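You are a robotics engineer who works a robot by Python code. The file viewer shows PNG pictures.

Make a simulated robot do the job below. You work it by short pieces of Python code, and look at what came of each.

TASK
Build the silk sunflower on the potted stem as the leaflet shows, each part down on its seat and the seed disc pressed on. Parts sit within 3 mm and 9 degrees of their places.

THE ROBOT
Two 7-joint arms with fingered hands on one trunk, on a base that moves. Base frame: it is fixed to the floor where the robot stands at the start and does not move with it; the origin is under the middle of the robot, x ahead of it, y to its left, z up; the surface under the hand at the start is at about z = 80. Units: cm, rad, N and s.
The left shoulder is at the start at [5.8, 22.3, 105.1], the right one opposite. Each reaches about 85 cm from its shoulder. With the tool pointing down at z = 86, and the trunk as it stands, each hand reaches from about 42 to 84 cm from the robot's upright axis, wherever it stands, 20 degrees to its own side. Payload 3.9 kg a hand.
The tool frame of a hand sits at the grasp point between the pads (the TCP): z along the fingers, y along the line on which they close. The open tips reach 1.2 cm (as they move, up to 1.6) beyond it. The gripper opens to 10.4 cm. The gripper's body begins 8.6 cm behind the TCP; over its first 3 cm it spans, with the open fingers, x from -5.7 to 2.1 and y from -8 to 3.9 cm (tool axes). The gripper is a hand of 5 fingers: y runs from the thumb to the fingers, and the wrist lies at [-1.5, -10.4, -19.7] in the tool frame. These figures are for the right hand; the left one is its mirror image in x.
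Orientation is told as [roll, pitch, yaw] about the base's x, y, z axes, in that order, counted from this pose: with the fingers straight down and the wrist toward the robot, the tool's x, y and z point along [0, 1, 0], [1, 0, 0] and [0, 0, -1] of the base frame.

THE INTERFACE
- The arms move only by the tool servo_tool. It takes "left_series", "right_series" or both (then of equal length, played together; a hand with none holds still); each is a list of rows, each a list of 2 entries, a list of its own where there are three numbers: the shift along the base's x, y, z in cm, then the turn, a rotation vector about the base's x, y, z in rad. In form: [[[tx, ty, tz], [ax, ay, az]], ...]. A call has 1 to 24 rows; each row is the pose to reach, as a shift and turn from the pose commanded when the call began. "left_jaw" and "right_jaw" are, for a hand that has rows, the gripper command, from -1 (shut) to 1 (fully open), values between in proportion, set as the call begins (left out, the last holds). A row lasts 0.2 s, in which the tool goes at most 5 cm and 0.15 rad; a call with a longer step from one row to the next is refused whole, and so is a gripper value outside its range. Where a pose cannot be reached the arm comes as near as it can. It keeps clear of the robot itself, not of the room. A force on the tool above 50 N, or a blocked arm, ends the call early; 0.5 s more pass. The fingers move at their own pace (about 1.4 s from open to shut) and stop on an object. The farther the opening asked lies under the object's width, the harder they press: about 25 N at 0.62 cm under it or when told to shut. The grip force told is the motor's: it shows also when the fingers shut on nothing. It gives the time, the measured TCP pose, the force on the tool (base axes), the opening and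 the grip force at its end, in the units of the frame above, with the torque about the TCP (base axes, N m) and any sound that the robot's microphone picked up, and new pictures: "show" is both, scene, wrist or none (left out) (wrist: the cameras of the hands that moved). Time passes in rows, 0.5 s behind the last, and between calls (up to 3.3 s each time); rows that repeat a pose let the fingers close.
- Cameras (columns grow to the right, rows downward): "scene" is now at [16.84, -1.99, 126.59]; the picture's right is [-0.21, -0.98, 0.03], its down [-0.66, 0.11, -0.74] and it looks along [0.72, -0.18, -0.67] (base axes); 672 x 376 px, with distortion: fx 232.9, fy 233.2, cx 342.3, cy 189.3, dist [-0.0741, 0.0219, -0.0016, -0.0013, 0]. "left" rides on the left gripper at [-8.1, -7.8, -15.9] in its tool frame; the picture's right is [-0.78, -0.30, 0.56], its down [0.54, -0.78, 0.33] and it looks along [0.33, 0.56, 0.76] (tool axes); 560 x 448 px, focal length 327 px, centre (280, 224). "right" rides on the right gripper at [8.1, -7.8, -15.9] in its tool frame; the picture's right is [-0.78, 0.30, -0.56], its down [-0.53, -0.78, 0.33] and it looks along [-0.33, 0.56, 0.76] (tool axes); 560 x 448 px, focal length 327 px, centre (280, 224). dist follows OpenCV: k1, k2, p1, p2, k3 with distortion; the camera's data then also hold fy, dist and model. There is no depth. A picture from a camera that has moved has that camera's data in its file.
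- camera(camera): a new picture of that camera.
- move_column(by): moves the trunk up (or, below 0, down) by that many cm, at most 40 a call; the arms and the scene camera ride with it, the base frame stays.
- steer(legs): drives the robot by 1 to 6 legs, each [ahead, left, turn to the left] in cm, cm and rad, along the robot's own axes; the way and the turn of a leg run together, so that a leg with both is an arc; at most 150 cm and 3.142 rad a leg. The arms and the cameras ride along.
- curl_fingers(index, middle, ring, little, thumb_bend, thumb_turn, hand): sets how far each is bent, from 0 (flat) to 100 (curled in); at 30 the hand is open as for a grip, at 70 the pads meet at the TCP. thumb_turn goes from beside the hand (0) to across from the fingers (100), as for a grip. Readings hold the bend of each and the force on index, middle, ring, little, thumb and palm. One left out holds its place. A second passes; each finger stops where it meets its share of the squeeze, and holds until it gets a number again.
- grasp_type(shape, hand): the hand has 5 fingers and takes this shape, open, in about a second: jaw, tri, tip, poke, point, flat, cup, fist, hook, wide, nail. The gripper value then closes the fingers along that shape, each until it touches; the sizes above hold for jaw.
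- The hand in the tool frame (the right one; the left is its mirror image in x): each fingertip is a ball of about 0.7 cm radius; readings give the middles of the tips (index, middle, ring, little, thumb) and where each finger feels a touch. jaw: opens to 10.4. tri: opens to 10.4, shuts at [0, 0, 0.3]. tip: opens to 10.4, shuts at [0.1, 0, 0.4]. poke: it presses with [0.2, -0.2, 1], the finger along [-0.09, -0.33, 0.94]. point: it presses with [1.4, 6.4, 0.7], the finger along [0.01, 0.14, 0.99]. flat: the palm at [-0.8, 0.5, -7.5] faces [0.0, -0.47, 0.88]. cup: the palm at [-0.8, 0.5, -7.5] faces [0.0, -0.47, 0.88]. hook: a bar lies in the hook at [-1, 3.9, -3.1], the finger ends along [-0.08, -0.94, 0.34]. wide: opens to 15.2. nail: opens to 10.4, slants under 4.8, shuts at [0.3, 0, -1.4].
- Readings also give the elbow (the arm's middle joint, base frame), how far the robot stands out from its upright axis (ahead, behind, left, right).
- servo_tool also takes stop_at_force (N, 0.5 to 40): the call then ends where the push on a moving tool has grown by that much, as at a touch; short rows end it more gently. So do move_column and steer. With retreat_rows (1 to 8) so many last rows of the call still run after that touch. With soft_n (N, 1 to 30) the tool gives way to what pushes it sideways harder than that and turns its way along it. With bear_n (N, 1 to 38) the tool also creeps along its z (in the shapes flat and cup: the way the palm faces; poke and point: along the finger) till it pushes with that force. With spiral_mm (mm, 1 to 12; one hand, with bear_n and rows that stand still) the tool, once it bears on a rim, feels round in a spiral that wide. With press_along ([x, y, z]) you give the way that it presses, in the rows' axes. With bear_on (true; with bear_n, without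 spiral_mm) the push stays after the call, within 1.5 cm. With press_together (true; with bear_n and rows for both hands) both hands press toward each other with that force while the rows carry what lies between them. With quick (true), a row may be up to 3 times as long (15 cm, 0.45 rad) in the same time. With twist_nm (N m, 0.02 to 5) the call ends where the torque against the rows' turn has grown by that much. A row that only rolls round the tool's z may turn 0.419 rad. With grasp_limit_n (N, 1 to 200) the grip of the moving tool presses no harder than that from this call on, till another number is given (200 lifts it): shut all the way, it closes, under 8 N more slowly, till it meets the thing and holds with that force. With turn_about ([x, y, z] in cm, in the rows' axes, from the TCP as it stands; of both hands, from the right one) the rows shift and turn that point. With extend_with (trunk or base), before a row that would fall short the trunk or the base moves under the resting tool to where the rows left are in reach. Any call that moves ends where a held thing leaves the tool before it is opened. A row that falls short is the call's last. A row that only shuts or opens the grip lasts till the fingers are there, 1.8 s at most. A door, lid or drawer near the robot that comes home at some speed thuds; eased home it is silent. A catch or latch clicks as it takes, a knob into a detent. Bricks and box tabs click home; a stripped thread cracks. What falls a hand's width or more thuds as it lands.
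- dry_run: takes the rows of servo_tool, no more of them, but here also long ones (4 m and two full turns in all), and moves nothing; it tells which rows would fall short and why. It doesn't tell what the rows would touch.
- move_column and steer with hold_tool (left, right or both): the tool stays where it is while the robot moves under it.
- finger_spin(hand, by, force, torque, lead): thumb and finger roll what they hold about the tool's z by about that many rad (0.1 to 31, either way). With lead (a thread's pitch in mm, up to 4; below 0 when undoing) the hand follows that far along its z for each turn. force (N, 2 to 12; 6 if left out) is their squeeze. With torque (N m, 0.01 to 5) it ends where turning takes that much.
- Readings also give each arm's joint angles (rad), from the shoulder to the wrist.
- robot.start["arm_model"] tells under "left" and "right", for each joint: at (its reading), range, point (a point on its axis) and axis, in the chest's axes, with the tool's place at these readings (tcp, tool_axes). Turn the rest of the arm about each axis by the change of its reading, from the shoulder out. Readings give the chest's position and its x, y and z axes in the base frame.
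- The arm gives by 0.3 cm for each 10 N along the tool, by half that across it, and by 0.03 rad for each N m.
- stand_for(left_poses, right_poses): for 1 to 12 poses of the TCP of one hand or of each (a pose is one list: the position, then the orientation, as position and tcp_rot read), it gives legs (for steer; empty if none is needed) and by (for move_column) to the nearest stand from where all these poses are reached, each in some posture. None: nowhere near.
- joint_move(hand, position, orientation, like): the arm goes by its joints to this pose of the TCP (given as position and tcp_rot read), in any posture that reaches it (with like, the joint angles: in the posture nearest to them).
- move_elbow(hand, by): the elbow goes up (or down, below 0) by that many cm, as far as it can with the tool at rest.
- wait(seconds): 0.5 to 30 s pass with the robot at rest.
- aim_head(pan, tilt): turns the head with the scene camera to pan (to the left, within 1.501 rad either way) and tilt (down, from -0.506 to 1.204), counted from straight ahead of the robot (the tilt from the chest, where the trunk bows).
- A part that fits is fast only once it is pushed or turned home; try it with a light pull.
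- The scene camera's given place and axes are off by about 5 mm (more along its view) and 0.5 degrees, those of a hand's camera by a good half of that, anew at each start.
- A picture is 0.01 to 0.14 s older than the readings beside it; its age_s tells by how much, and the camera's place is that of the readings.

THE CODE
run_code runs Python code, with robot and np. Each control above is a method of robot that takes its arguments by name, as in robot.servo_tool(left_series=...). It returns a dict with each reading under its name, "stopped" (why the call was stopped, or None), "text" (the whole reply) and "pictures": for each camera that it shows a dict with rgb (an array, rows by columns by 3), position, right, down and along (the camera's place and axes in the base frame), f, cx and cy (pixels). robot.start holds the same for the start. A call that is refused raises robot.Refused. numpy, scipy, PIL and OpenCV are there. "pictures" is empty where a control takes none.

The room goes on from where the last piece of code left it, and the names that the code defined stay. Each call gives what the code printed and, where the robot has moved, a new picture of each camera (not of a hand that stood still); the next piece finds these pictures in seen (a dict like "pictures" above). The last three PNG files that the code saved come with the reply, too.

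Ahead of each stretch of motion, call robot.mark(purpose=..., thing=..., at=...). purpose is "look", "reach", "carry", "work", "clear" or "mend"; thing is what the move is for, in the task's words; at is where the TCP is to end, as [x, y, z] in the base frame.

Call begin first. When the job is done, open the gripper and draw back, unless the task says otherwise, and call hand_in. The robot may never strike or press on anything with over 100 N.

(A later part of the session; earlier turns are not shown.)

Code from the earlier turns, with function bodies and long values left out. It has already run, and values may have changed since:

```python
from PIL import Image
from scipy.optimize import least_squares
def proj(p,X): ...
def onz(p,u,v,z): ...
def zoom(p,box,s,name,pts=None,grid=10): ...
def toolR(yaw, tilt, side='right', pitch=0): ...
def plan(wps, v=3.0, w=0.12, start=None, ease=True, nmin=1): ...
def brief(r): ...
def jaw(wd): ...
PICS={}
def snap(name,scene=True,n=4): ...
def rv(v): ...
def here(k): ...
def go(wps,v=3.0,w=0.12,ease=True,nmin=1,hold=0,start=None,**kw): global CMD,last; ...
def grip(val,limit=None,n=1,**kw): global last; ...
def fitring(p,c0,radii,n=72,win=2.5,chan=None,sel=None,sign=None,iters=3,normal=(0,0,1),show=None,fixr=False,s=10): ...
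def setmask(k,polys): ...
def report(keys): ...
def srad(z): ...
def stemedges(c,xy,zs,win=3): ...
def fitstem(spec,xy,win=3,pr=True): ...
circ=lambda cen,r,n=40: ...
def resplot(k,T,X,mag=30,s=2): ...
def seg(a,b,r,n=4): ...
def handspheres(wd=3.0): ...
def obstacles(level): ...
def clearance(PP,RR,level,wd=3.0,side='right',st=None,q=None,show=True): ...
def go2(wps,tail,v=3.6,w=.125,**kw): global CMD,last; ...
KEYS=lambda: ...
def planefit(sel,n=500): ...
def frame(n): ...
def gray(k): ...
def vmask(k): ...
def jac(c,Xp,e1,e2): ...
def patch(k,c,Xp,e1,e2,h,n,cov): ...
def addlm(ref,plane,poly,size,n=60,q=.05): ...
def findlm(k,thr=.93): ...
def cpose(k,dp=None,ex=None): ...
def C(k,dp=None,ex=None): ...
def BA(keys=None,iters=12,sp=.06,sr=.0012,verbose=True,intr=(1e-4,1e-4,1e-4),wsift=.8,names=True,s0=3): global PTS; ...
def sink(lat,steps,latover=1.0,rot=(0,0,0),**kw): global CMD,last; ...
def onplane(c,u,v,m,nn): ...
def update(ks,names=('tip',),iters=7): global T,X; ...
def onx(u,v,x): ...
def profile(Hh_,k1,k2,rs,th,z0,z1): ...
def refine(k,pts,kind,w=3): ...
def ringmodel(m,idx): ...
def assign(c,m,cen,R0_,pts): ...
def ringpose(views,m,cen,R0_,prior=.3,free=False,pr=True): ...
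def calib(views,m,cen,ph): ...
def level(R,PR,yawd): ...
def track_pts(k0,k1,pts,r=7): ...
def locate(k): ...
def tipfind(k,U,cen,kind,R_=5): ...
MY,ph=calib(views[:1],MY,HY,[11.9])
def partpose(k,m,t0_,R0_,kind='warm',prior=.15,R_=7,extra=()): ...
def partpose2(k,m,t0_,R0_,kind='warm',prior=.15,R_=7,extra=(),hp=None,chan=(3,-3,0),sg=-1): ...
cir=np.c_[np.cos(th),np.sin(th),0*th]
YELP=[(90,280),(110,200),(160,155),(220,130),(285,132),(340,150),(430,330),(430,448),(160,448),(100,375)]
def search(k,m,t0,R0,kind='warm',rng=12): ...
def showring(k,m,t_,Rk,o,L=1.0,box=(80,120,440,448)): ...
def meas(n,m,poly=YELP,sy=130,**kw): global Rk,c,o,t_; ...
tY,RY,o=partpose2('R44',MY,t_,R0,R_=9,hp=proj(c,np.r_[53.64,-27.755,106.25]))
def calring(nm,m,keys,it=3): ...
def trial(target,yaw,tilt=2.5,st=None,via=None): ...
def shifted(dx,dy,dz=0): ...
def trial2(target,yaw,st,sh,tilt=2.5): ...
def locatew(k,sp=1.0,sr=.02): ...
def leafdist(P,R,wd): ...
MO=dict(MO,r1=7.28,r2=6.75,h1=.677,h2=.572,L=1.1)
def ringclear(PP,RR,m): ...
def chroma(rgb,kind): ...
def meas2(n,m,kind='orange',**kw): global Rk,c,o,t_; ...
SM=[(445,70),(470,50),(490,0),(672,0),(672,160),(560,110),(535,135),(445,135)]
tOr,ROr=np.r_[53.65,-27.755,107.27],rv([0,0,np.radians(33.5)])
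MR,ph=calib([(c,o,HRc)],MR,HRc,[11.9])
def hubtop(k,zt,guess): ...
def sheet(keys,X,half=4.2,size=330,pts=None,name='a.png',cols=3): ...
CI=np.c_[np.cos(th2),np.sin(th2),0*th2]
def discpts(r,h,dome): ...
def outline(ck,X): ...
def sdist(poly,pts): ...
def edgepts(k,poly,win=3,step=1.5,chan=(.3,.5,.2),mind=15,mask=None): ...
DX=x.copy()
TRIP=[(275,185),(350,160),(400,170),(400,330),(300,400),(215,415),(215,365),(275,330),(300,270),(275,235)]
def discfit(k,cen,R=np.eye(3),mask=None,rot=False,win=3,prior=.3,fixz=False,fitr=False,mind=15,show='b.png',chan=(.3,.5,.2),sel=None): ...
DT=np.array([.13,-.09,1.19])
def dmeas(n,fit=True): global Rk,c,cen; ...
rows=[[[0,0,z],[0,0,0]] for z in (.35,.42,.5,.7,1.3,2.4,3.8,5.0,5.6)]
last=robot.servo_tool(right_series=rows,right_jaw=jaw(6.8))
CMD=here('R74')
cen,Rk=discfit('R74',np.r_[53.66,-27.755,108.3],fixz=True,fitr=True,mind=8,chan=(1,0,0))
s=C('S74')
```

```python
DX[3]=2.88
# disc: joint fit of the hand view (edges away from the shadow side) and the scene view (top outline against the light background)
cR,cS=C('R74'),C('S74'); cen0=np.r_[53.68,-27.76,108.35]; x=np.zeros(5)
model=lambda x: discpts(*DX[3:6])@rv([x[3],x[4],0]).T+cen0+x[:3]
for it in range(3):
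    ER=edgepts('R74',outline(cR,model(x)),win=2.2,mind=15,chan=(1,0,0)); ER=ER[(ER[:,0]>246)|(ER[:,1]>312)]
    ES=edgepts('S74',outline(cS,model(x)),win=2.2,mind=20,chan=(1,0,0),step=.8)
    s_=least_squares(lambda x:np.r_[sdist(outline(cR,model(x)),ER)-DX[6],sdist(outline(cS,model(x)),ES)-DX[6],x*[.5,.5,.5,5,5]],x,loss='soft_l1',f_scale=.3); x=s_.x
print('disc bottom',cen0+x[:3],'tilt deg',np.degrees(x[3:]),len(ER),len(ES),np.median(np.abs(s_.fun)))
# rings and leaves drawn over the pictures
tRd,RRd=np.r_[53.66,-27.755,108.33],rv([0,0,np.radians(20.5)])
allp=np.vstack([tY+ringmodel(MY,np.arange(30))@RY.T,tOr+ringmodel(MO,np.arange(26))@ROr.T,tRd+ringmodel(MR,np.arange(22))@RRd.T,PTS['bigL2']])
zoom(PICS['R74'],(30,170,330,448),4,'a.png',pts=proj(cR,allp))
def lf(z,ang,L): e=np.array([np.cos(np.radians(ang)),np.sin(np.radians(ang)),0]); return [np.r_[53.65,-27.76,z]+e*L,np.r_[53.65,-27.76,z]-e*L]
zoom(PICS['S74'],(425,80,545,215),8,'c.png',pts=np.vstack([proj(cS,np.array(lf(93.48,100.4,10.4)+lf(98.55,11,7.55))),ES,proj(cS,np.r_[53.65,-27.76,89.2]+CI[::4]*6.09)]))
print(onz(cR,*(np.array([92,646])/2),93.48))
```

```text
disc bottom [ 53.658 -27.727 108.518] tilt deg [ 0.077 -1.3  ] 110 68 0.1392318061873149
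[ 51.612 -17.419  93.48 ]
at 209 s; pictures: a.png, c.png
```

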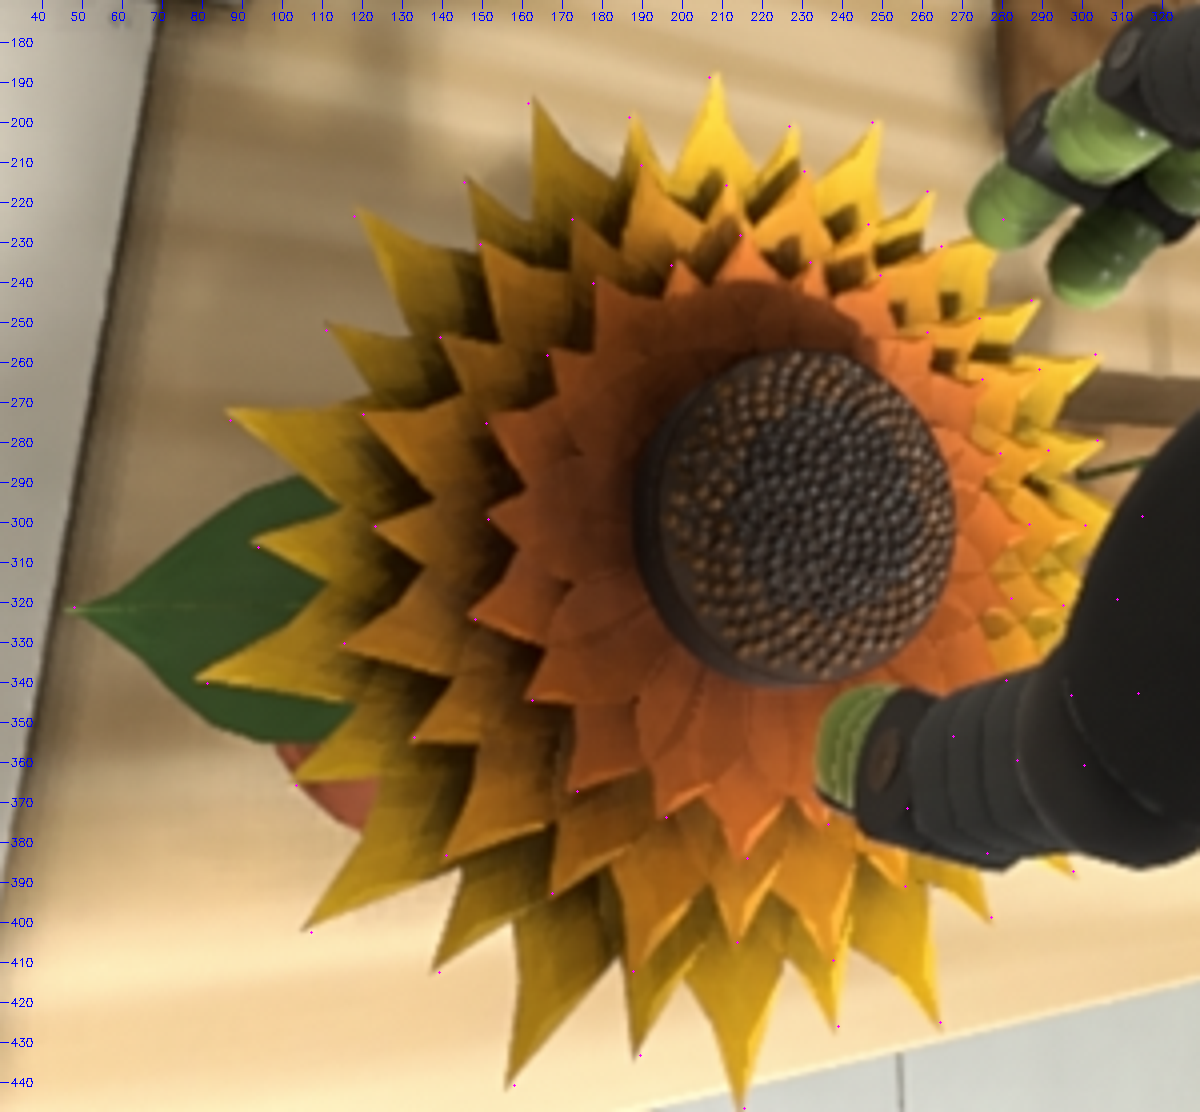

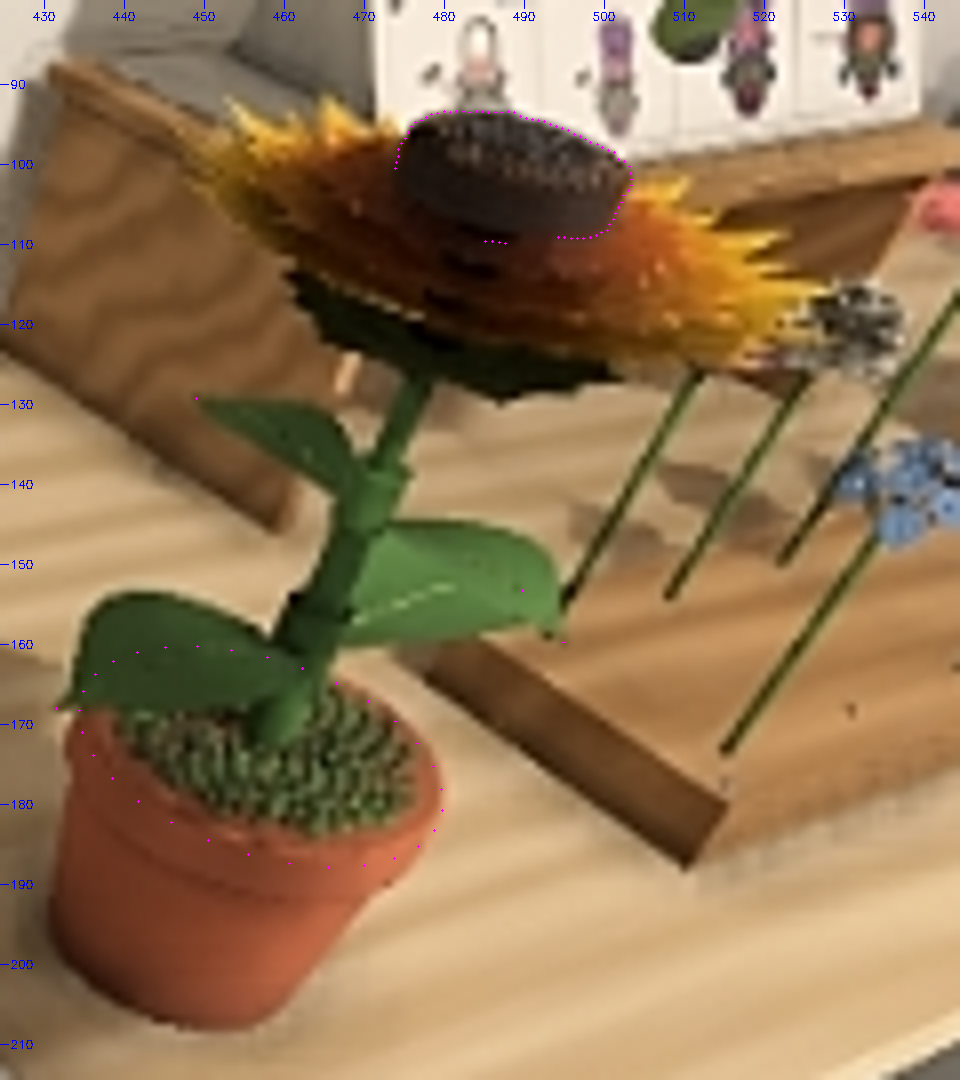

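```python
def joint(n,cen0,selR,selS,rot=False):
    cR,cS=C('R'+n),C('S'+n); x=np.zeros(5)
    model=lambda x: discpts(*DX[3:6])@rv([x[3],x[4],0]).T+cen0+x[:3]
    for it in range(3):
        ER=edgepts('R'+n,outline(cR,model(x)),win=2.2,mind=15,chan=(1,0,0)); ER=ER[selR(ER)]
        ES=edgepts('S'+n,outline(cS,model(x)),win=2.2,mind=20,chan=(1,0,0),step=.8); ES=ES[selS(ES)]
        s_=least_squares(lambda x:np.r_[sdist(outline(cR,model(x)),ER)-DX[6],sdist(outline(cS,model(x)),ES)-DX[6],x*[.5,.5,.5,5 if rot else 3000,5 if rot else 3000]],x,loss='soft_l1',f_scale=.3); x=s_.x
    print(n,'disc bottom',cen0+x[:3],'tilt',np.degrees(x[3:]).round(1),len(ER),len(ES),np.median(np.abs(s_.fun)).round(2)); return cen0+x[:3]
for n in ('69','70','71','72'):
    ck=C('R'+n); g=ck['P']+ck['R']@DT; print('grip',g)
    joint(n,g,lambda E:(E[:,1]<328)&((E[:,0]>268)|(E[:,1]>300)),lambda E:E[:,0]<493)
joint('74',np.r_[53.68,-27.76,108.4],lambda E:(E[:,0]>246)|(E[:,1]>312),lambda E:E[:,0]>0)
# red hub top from R64 + S64
ck=C('R64'); h=fitring(ck,tRd,[.92],sign=[1],win=2,chan=(1,-1,0),sel=[lambda a:True]); print('hub R64 at z 108.33',h)
for z in (108.3,108.4,108.5): print(z,onz(ck,*h[3],z))
s=C('S64'); ims=[zoom(PICS['S64'],(476,96,498,114),22,None,pts=proj(s,np.r_[53.66,-27.755,z]+cir*.92),grid=0) for z in (108.3,108.5)]
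Image.fromarray(np.hstack(ims)).save('a.png')
s=C('S74'); p=dict(rgb=np.clip((PICS['S74']['rgb']/255.)**.55*255,0,255).astype(np.uint8)); zoom(p,(465,88,510,128),22,'b.png',grid=5)
```

```text
grip [ 53.676 -27.682 110.147]
69 disc bottom [ 53.675 -27.649 110.199] tilt [-0.  0.] 69 48 0.16
grip [ 53.634 -27.613 109.607]
70 disc bottom [ 53.618 -27.565 109.688] tilt [-0. -0.] 67 41 0.19
grip [ 53.746 -27.838 109.399]
71 disc bottom [ 53.727 -27.783 109.492] tilt [-0. -0.] 62 32 0.17
grip [ 53.63  -27.805 108.315]
72 disc bottom [ 53.615 -27.67  108.524] tilt [ 0. -0.] 47 22 0.2
74 disc bottom [ 53.642 -27.715 108.542] tilt [-0. -0.] 110 68 0.16
hub R64 at z 108.33 (array([ 53.675, -27.746, 108.33 ]), array([0.919]), np.float64(0.007232046437812445), array([252.476, 288.708]))
108.3 [ 53.686 -27.76  108.3  ]
108.4 [ 53.651 -27.714 108.4  ]
108.5 [ 53.616 -27.669 108.5  ]
at 209 s; pictures: a.png, b.png
```

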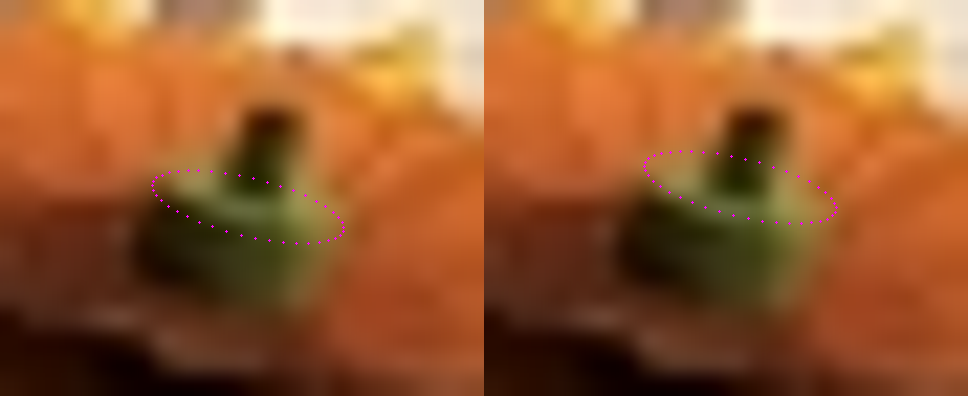

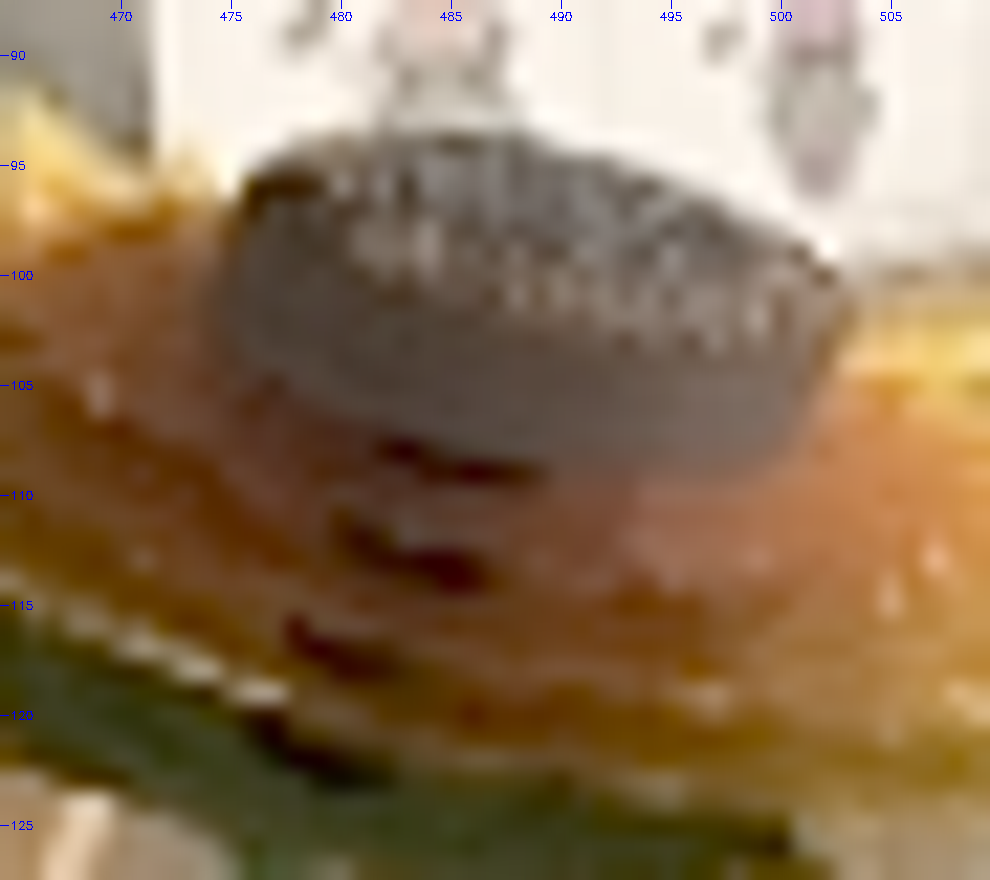

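```python
Pf=np.array([41,-22,121.]); Rf=toolR(-14,0)
wp=[(CMD[0]+[-2,1,3.2],CMD[1]),(Pf,Rf)]
rows,PP,RR=plan(wp,3.5,.12,start=CMD); q=clearance(PP,RR,4,wd=10.4)
r=robot.dry_run(right_series=rows); print(r['text'][:120]); assert 'every row is in reach' in r['text']
robot.mark(purpose='clear',thing='seed disc',at=Pf.tolist())
go(wp,3.5,.12,right_jaw=1)
snap('75'); 
Image.fromarray(PICS['S75']['rgb'].astype(np.uint8)).resize((1344,752),Image.BICUBIC).save('a.png')
Image.fromarray(PICS['R75']['rgb'].astype(np.uint8)).resize((1120,896),Image.BICUBIC).save('b.png')
```

```text
[ 52.7 -27.5 116.6] [ -0.  -0. -14.] hand 7.2 arm 17.0 ik 0.0 [ 2.33  0.93 -1.47  1.17 -1.77  1.66 -2.73] el [ 19. -31. 117.]
[ 51.  -26.7 118.2] [ -0.  -0. -14.] hand 8.0 arm 18.5 ik 0.0 [ 2.37  0.94 -1.46  1.2  -1.76  1.71 -2.7 ] el [ 18. -31. 118.]
[ 48.8 -25.6 119.5] [ -0.  -0. -14.] hand 8.8 arm 20.0 ik 0.0 [ 2.41  0.96 -1.45  1.27 -1.74  1.77 -2.66] el [ 18. -32. 118.]
[ 46.1 -24.3 120.4] [ -0.  -0. -14.] hand 9.9 arm 21.6 ik 0.0 [ 2.44  0.99 -1.43  1.36 -1.71  1.83 -2.6 ] el [ 17. -32. 118.]
[ 43.3 -23.  120.9] [ -0.  -0. -14.] hand 11.4 arm 23.0 ik 0.0 [ 2.48  1.02 -1.41  1.46 -1.68  1.89 -2.53] el [ 15. -33. 118.]
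[ 41. -22. 121.] [  0.   0. -14.] hand 11.4 arm 23.8 ik 0.0 [ 2.5   1.04 -1.39  1.54 -1.65  1.93 -2.48] el [ 15. -33. 118.]
every row is in reach
right fingertips at the last pose, as now bent (base frame): [[45.1, -22.1, 120.5], [44.7, -23.7, 
t 210.2 stopped None P [40.88, -21.95, 121.05] rpy [-0.001, -0.001, -0.245] F [0.0, -0.7, -0.9] T [-0.01, 0.03, 0.0] w 9.77 grip 0.0 [0.0, 0.1, 0.0, 0.0, 0.0, 0.1]
  tips [1.0, 5.75, 0.3] [0.01, -5.87, 0.21] q [2.517, 1.04, -1.407, 1.539, -1.641, 1.932, -2.475] chest [-2.21, 16.14, 105.72]
  EXTRA ["right joints allow a turn about the tool's z of: [1.047, -0.524]"]
  cmd [ 41. -22. 121.] [ 0.     0.    -0.244]
at 211 s; pictures: scene, right, a.png, b.png
```

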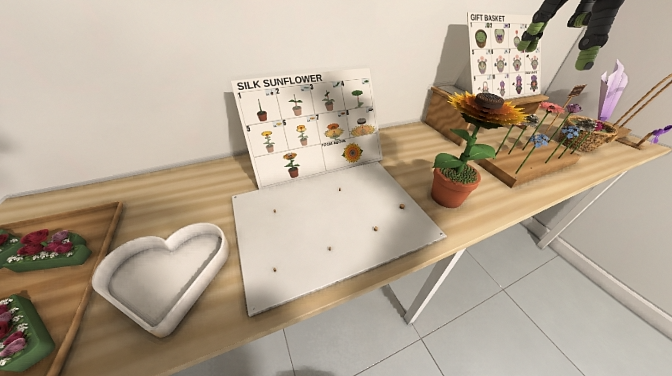

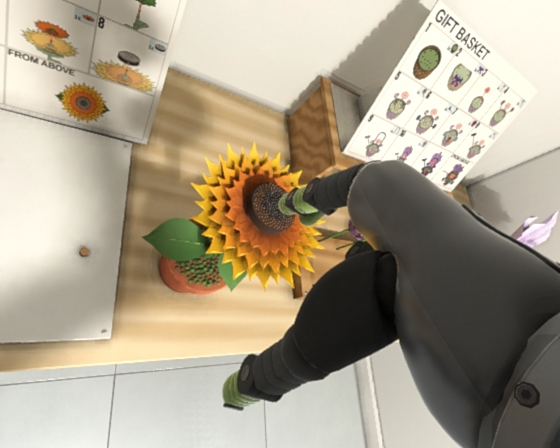

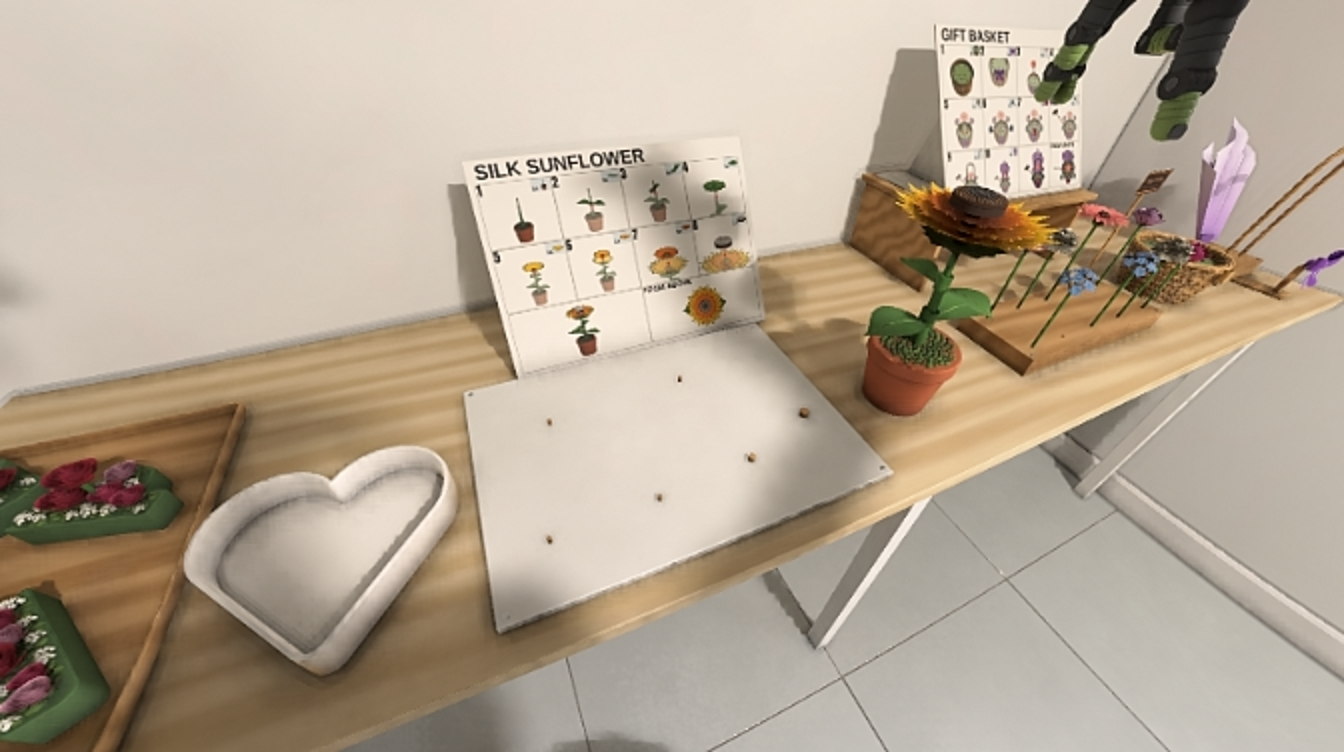

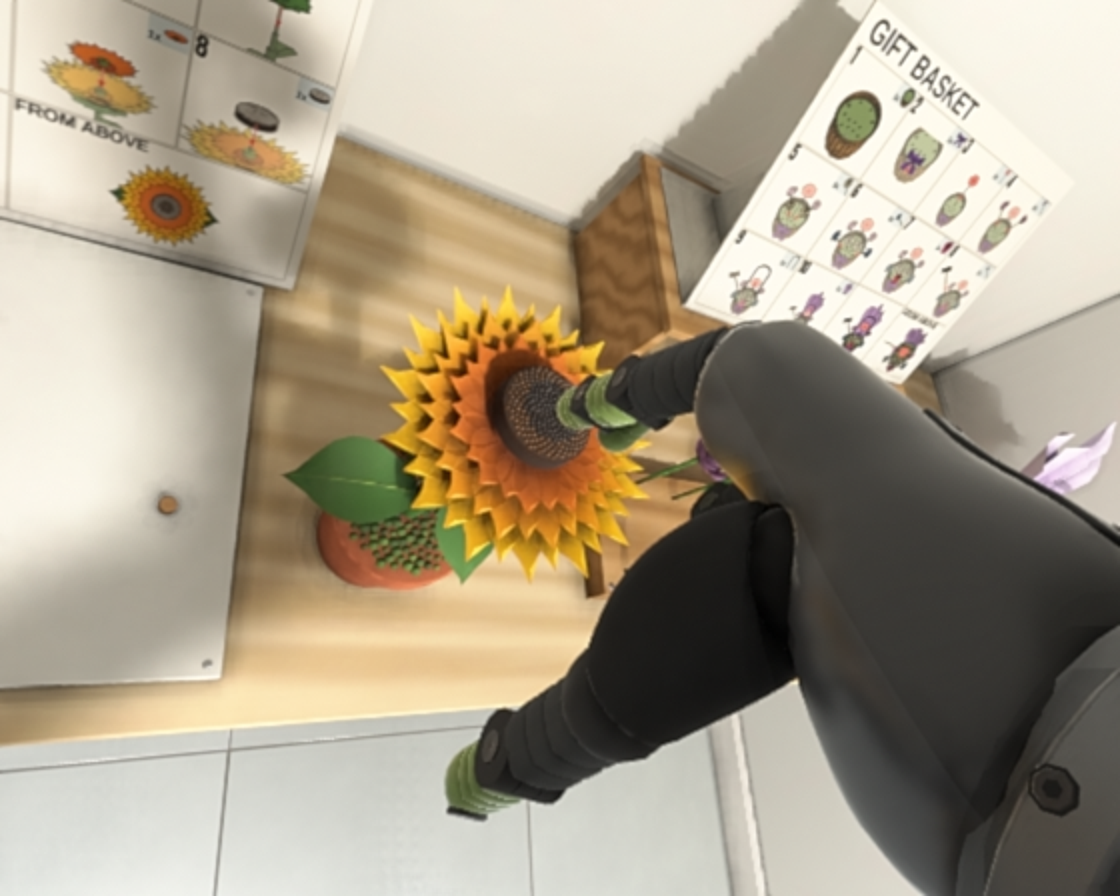

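Request:
hand_in()

```text
Handed in.
```

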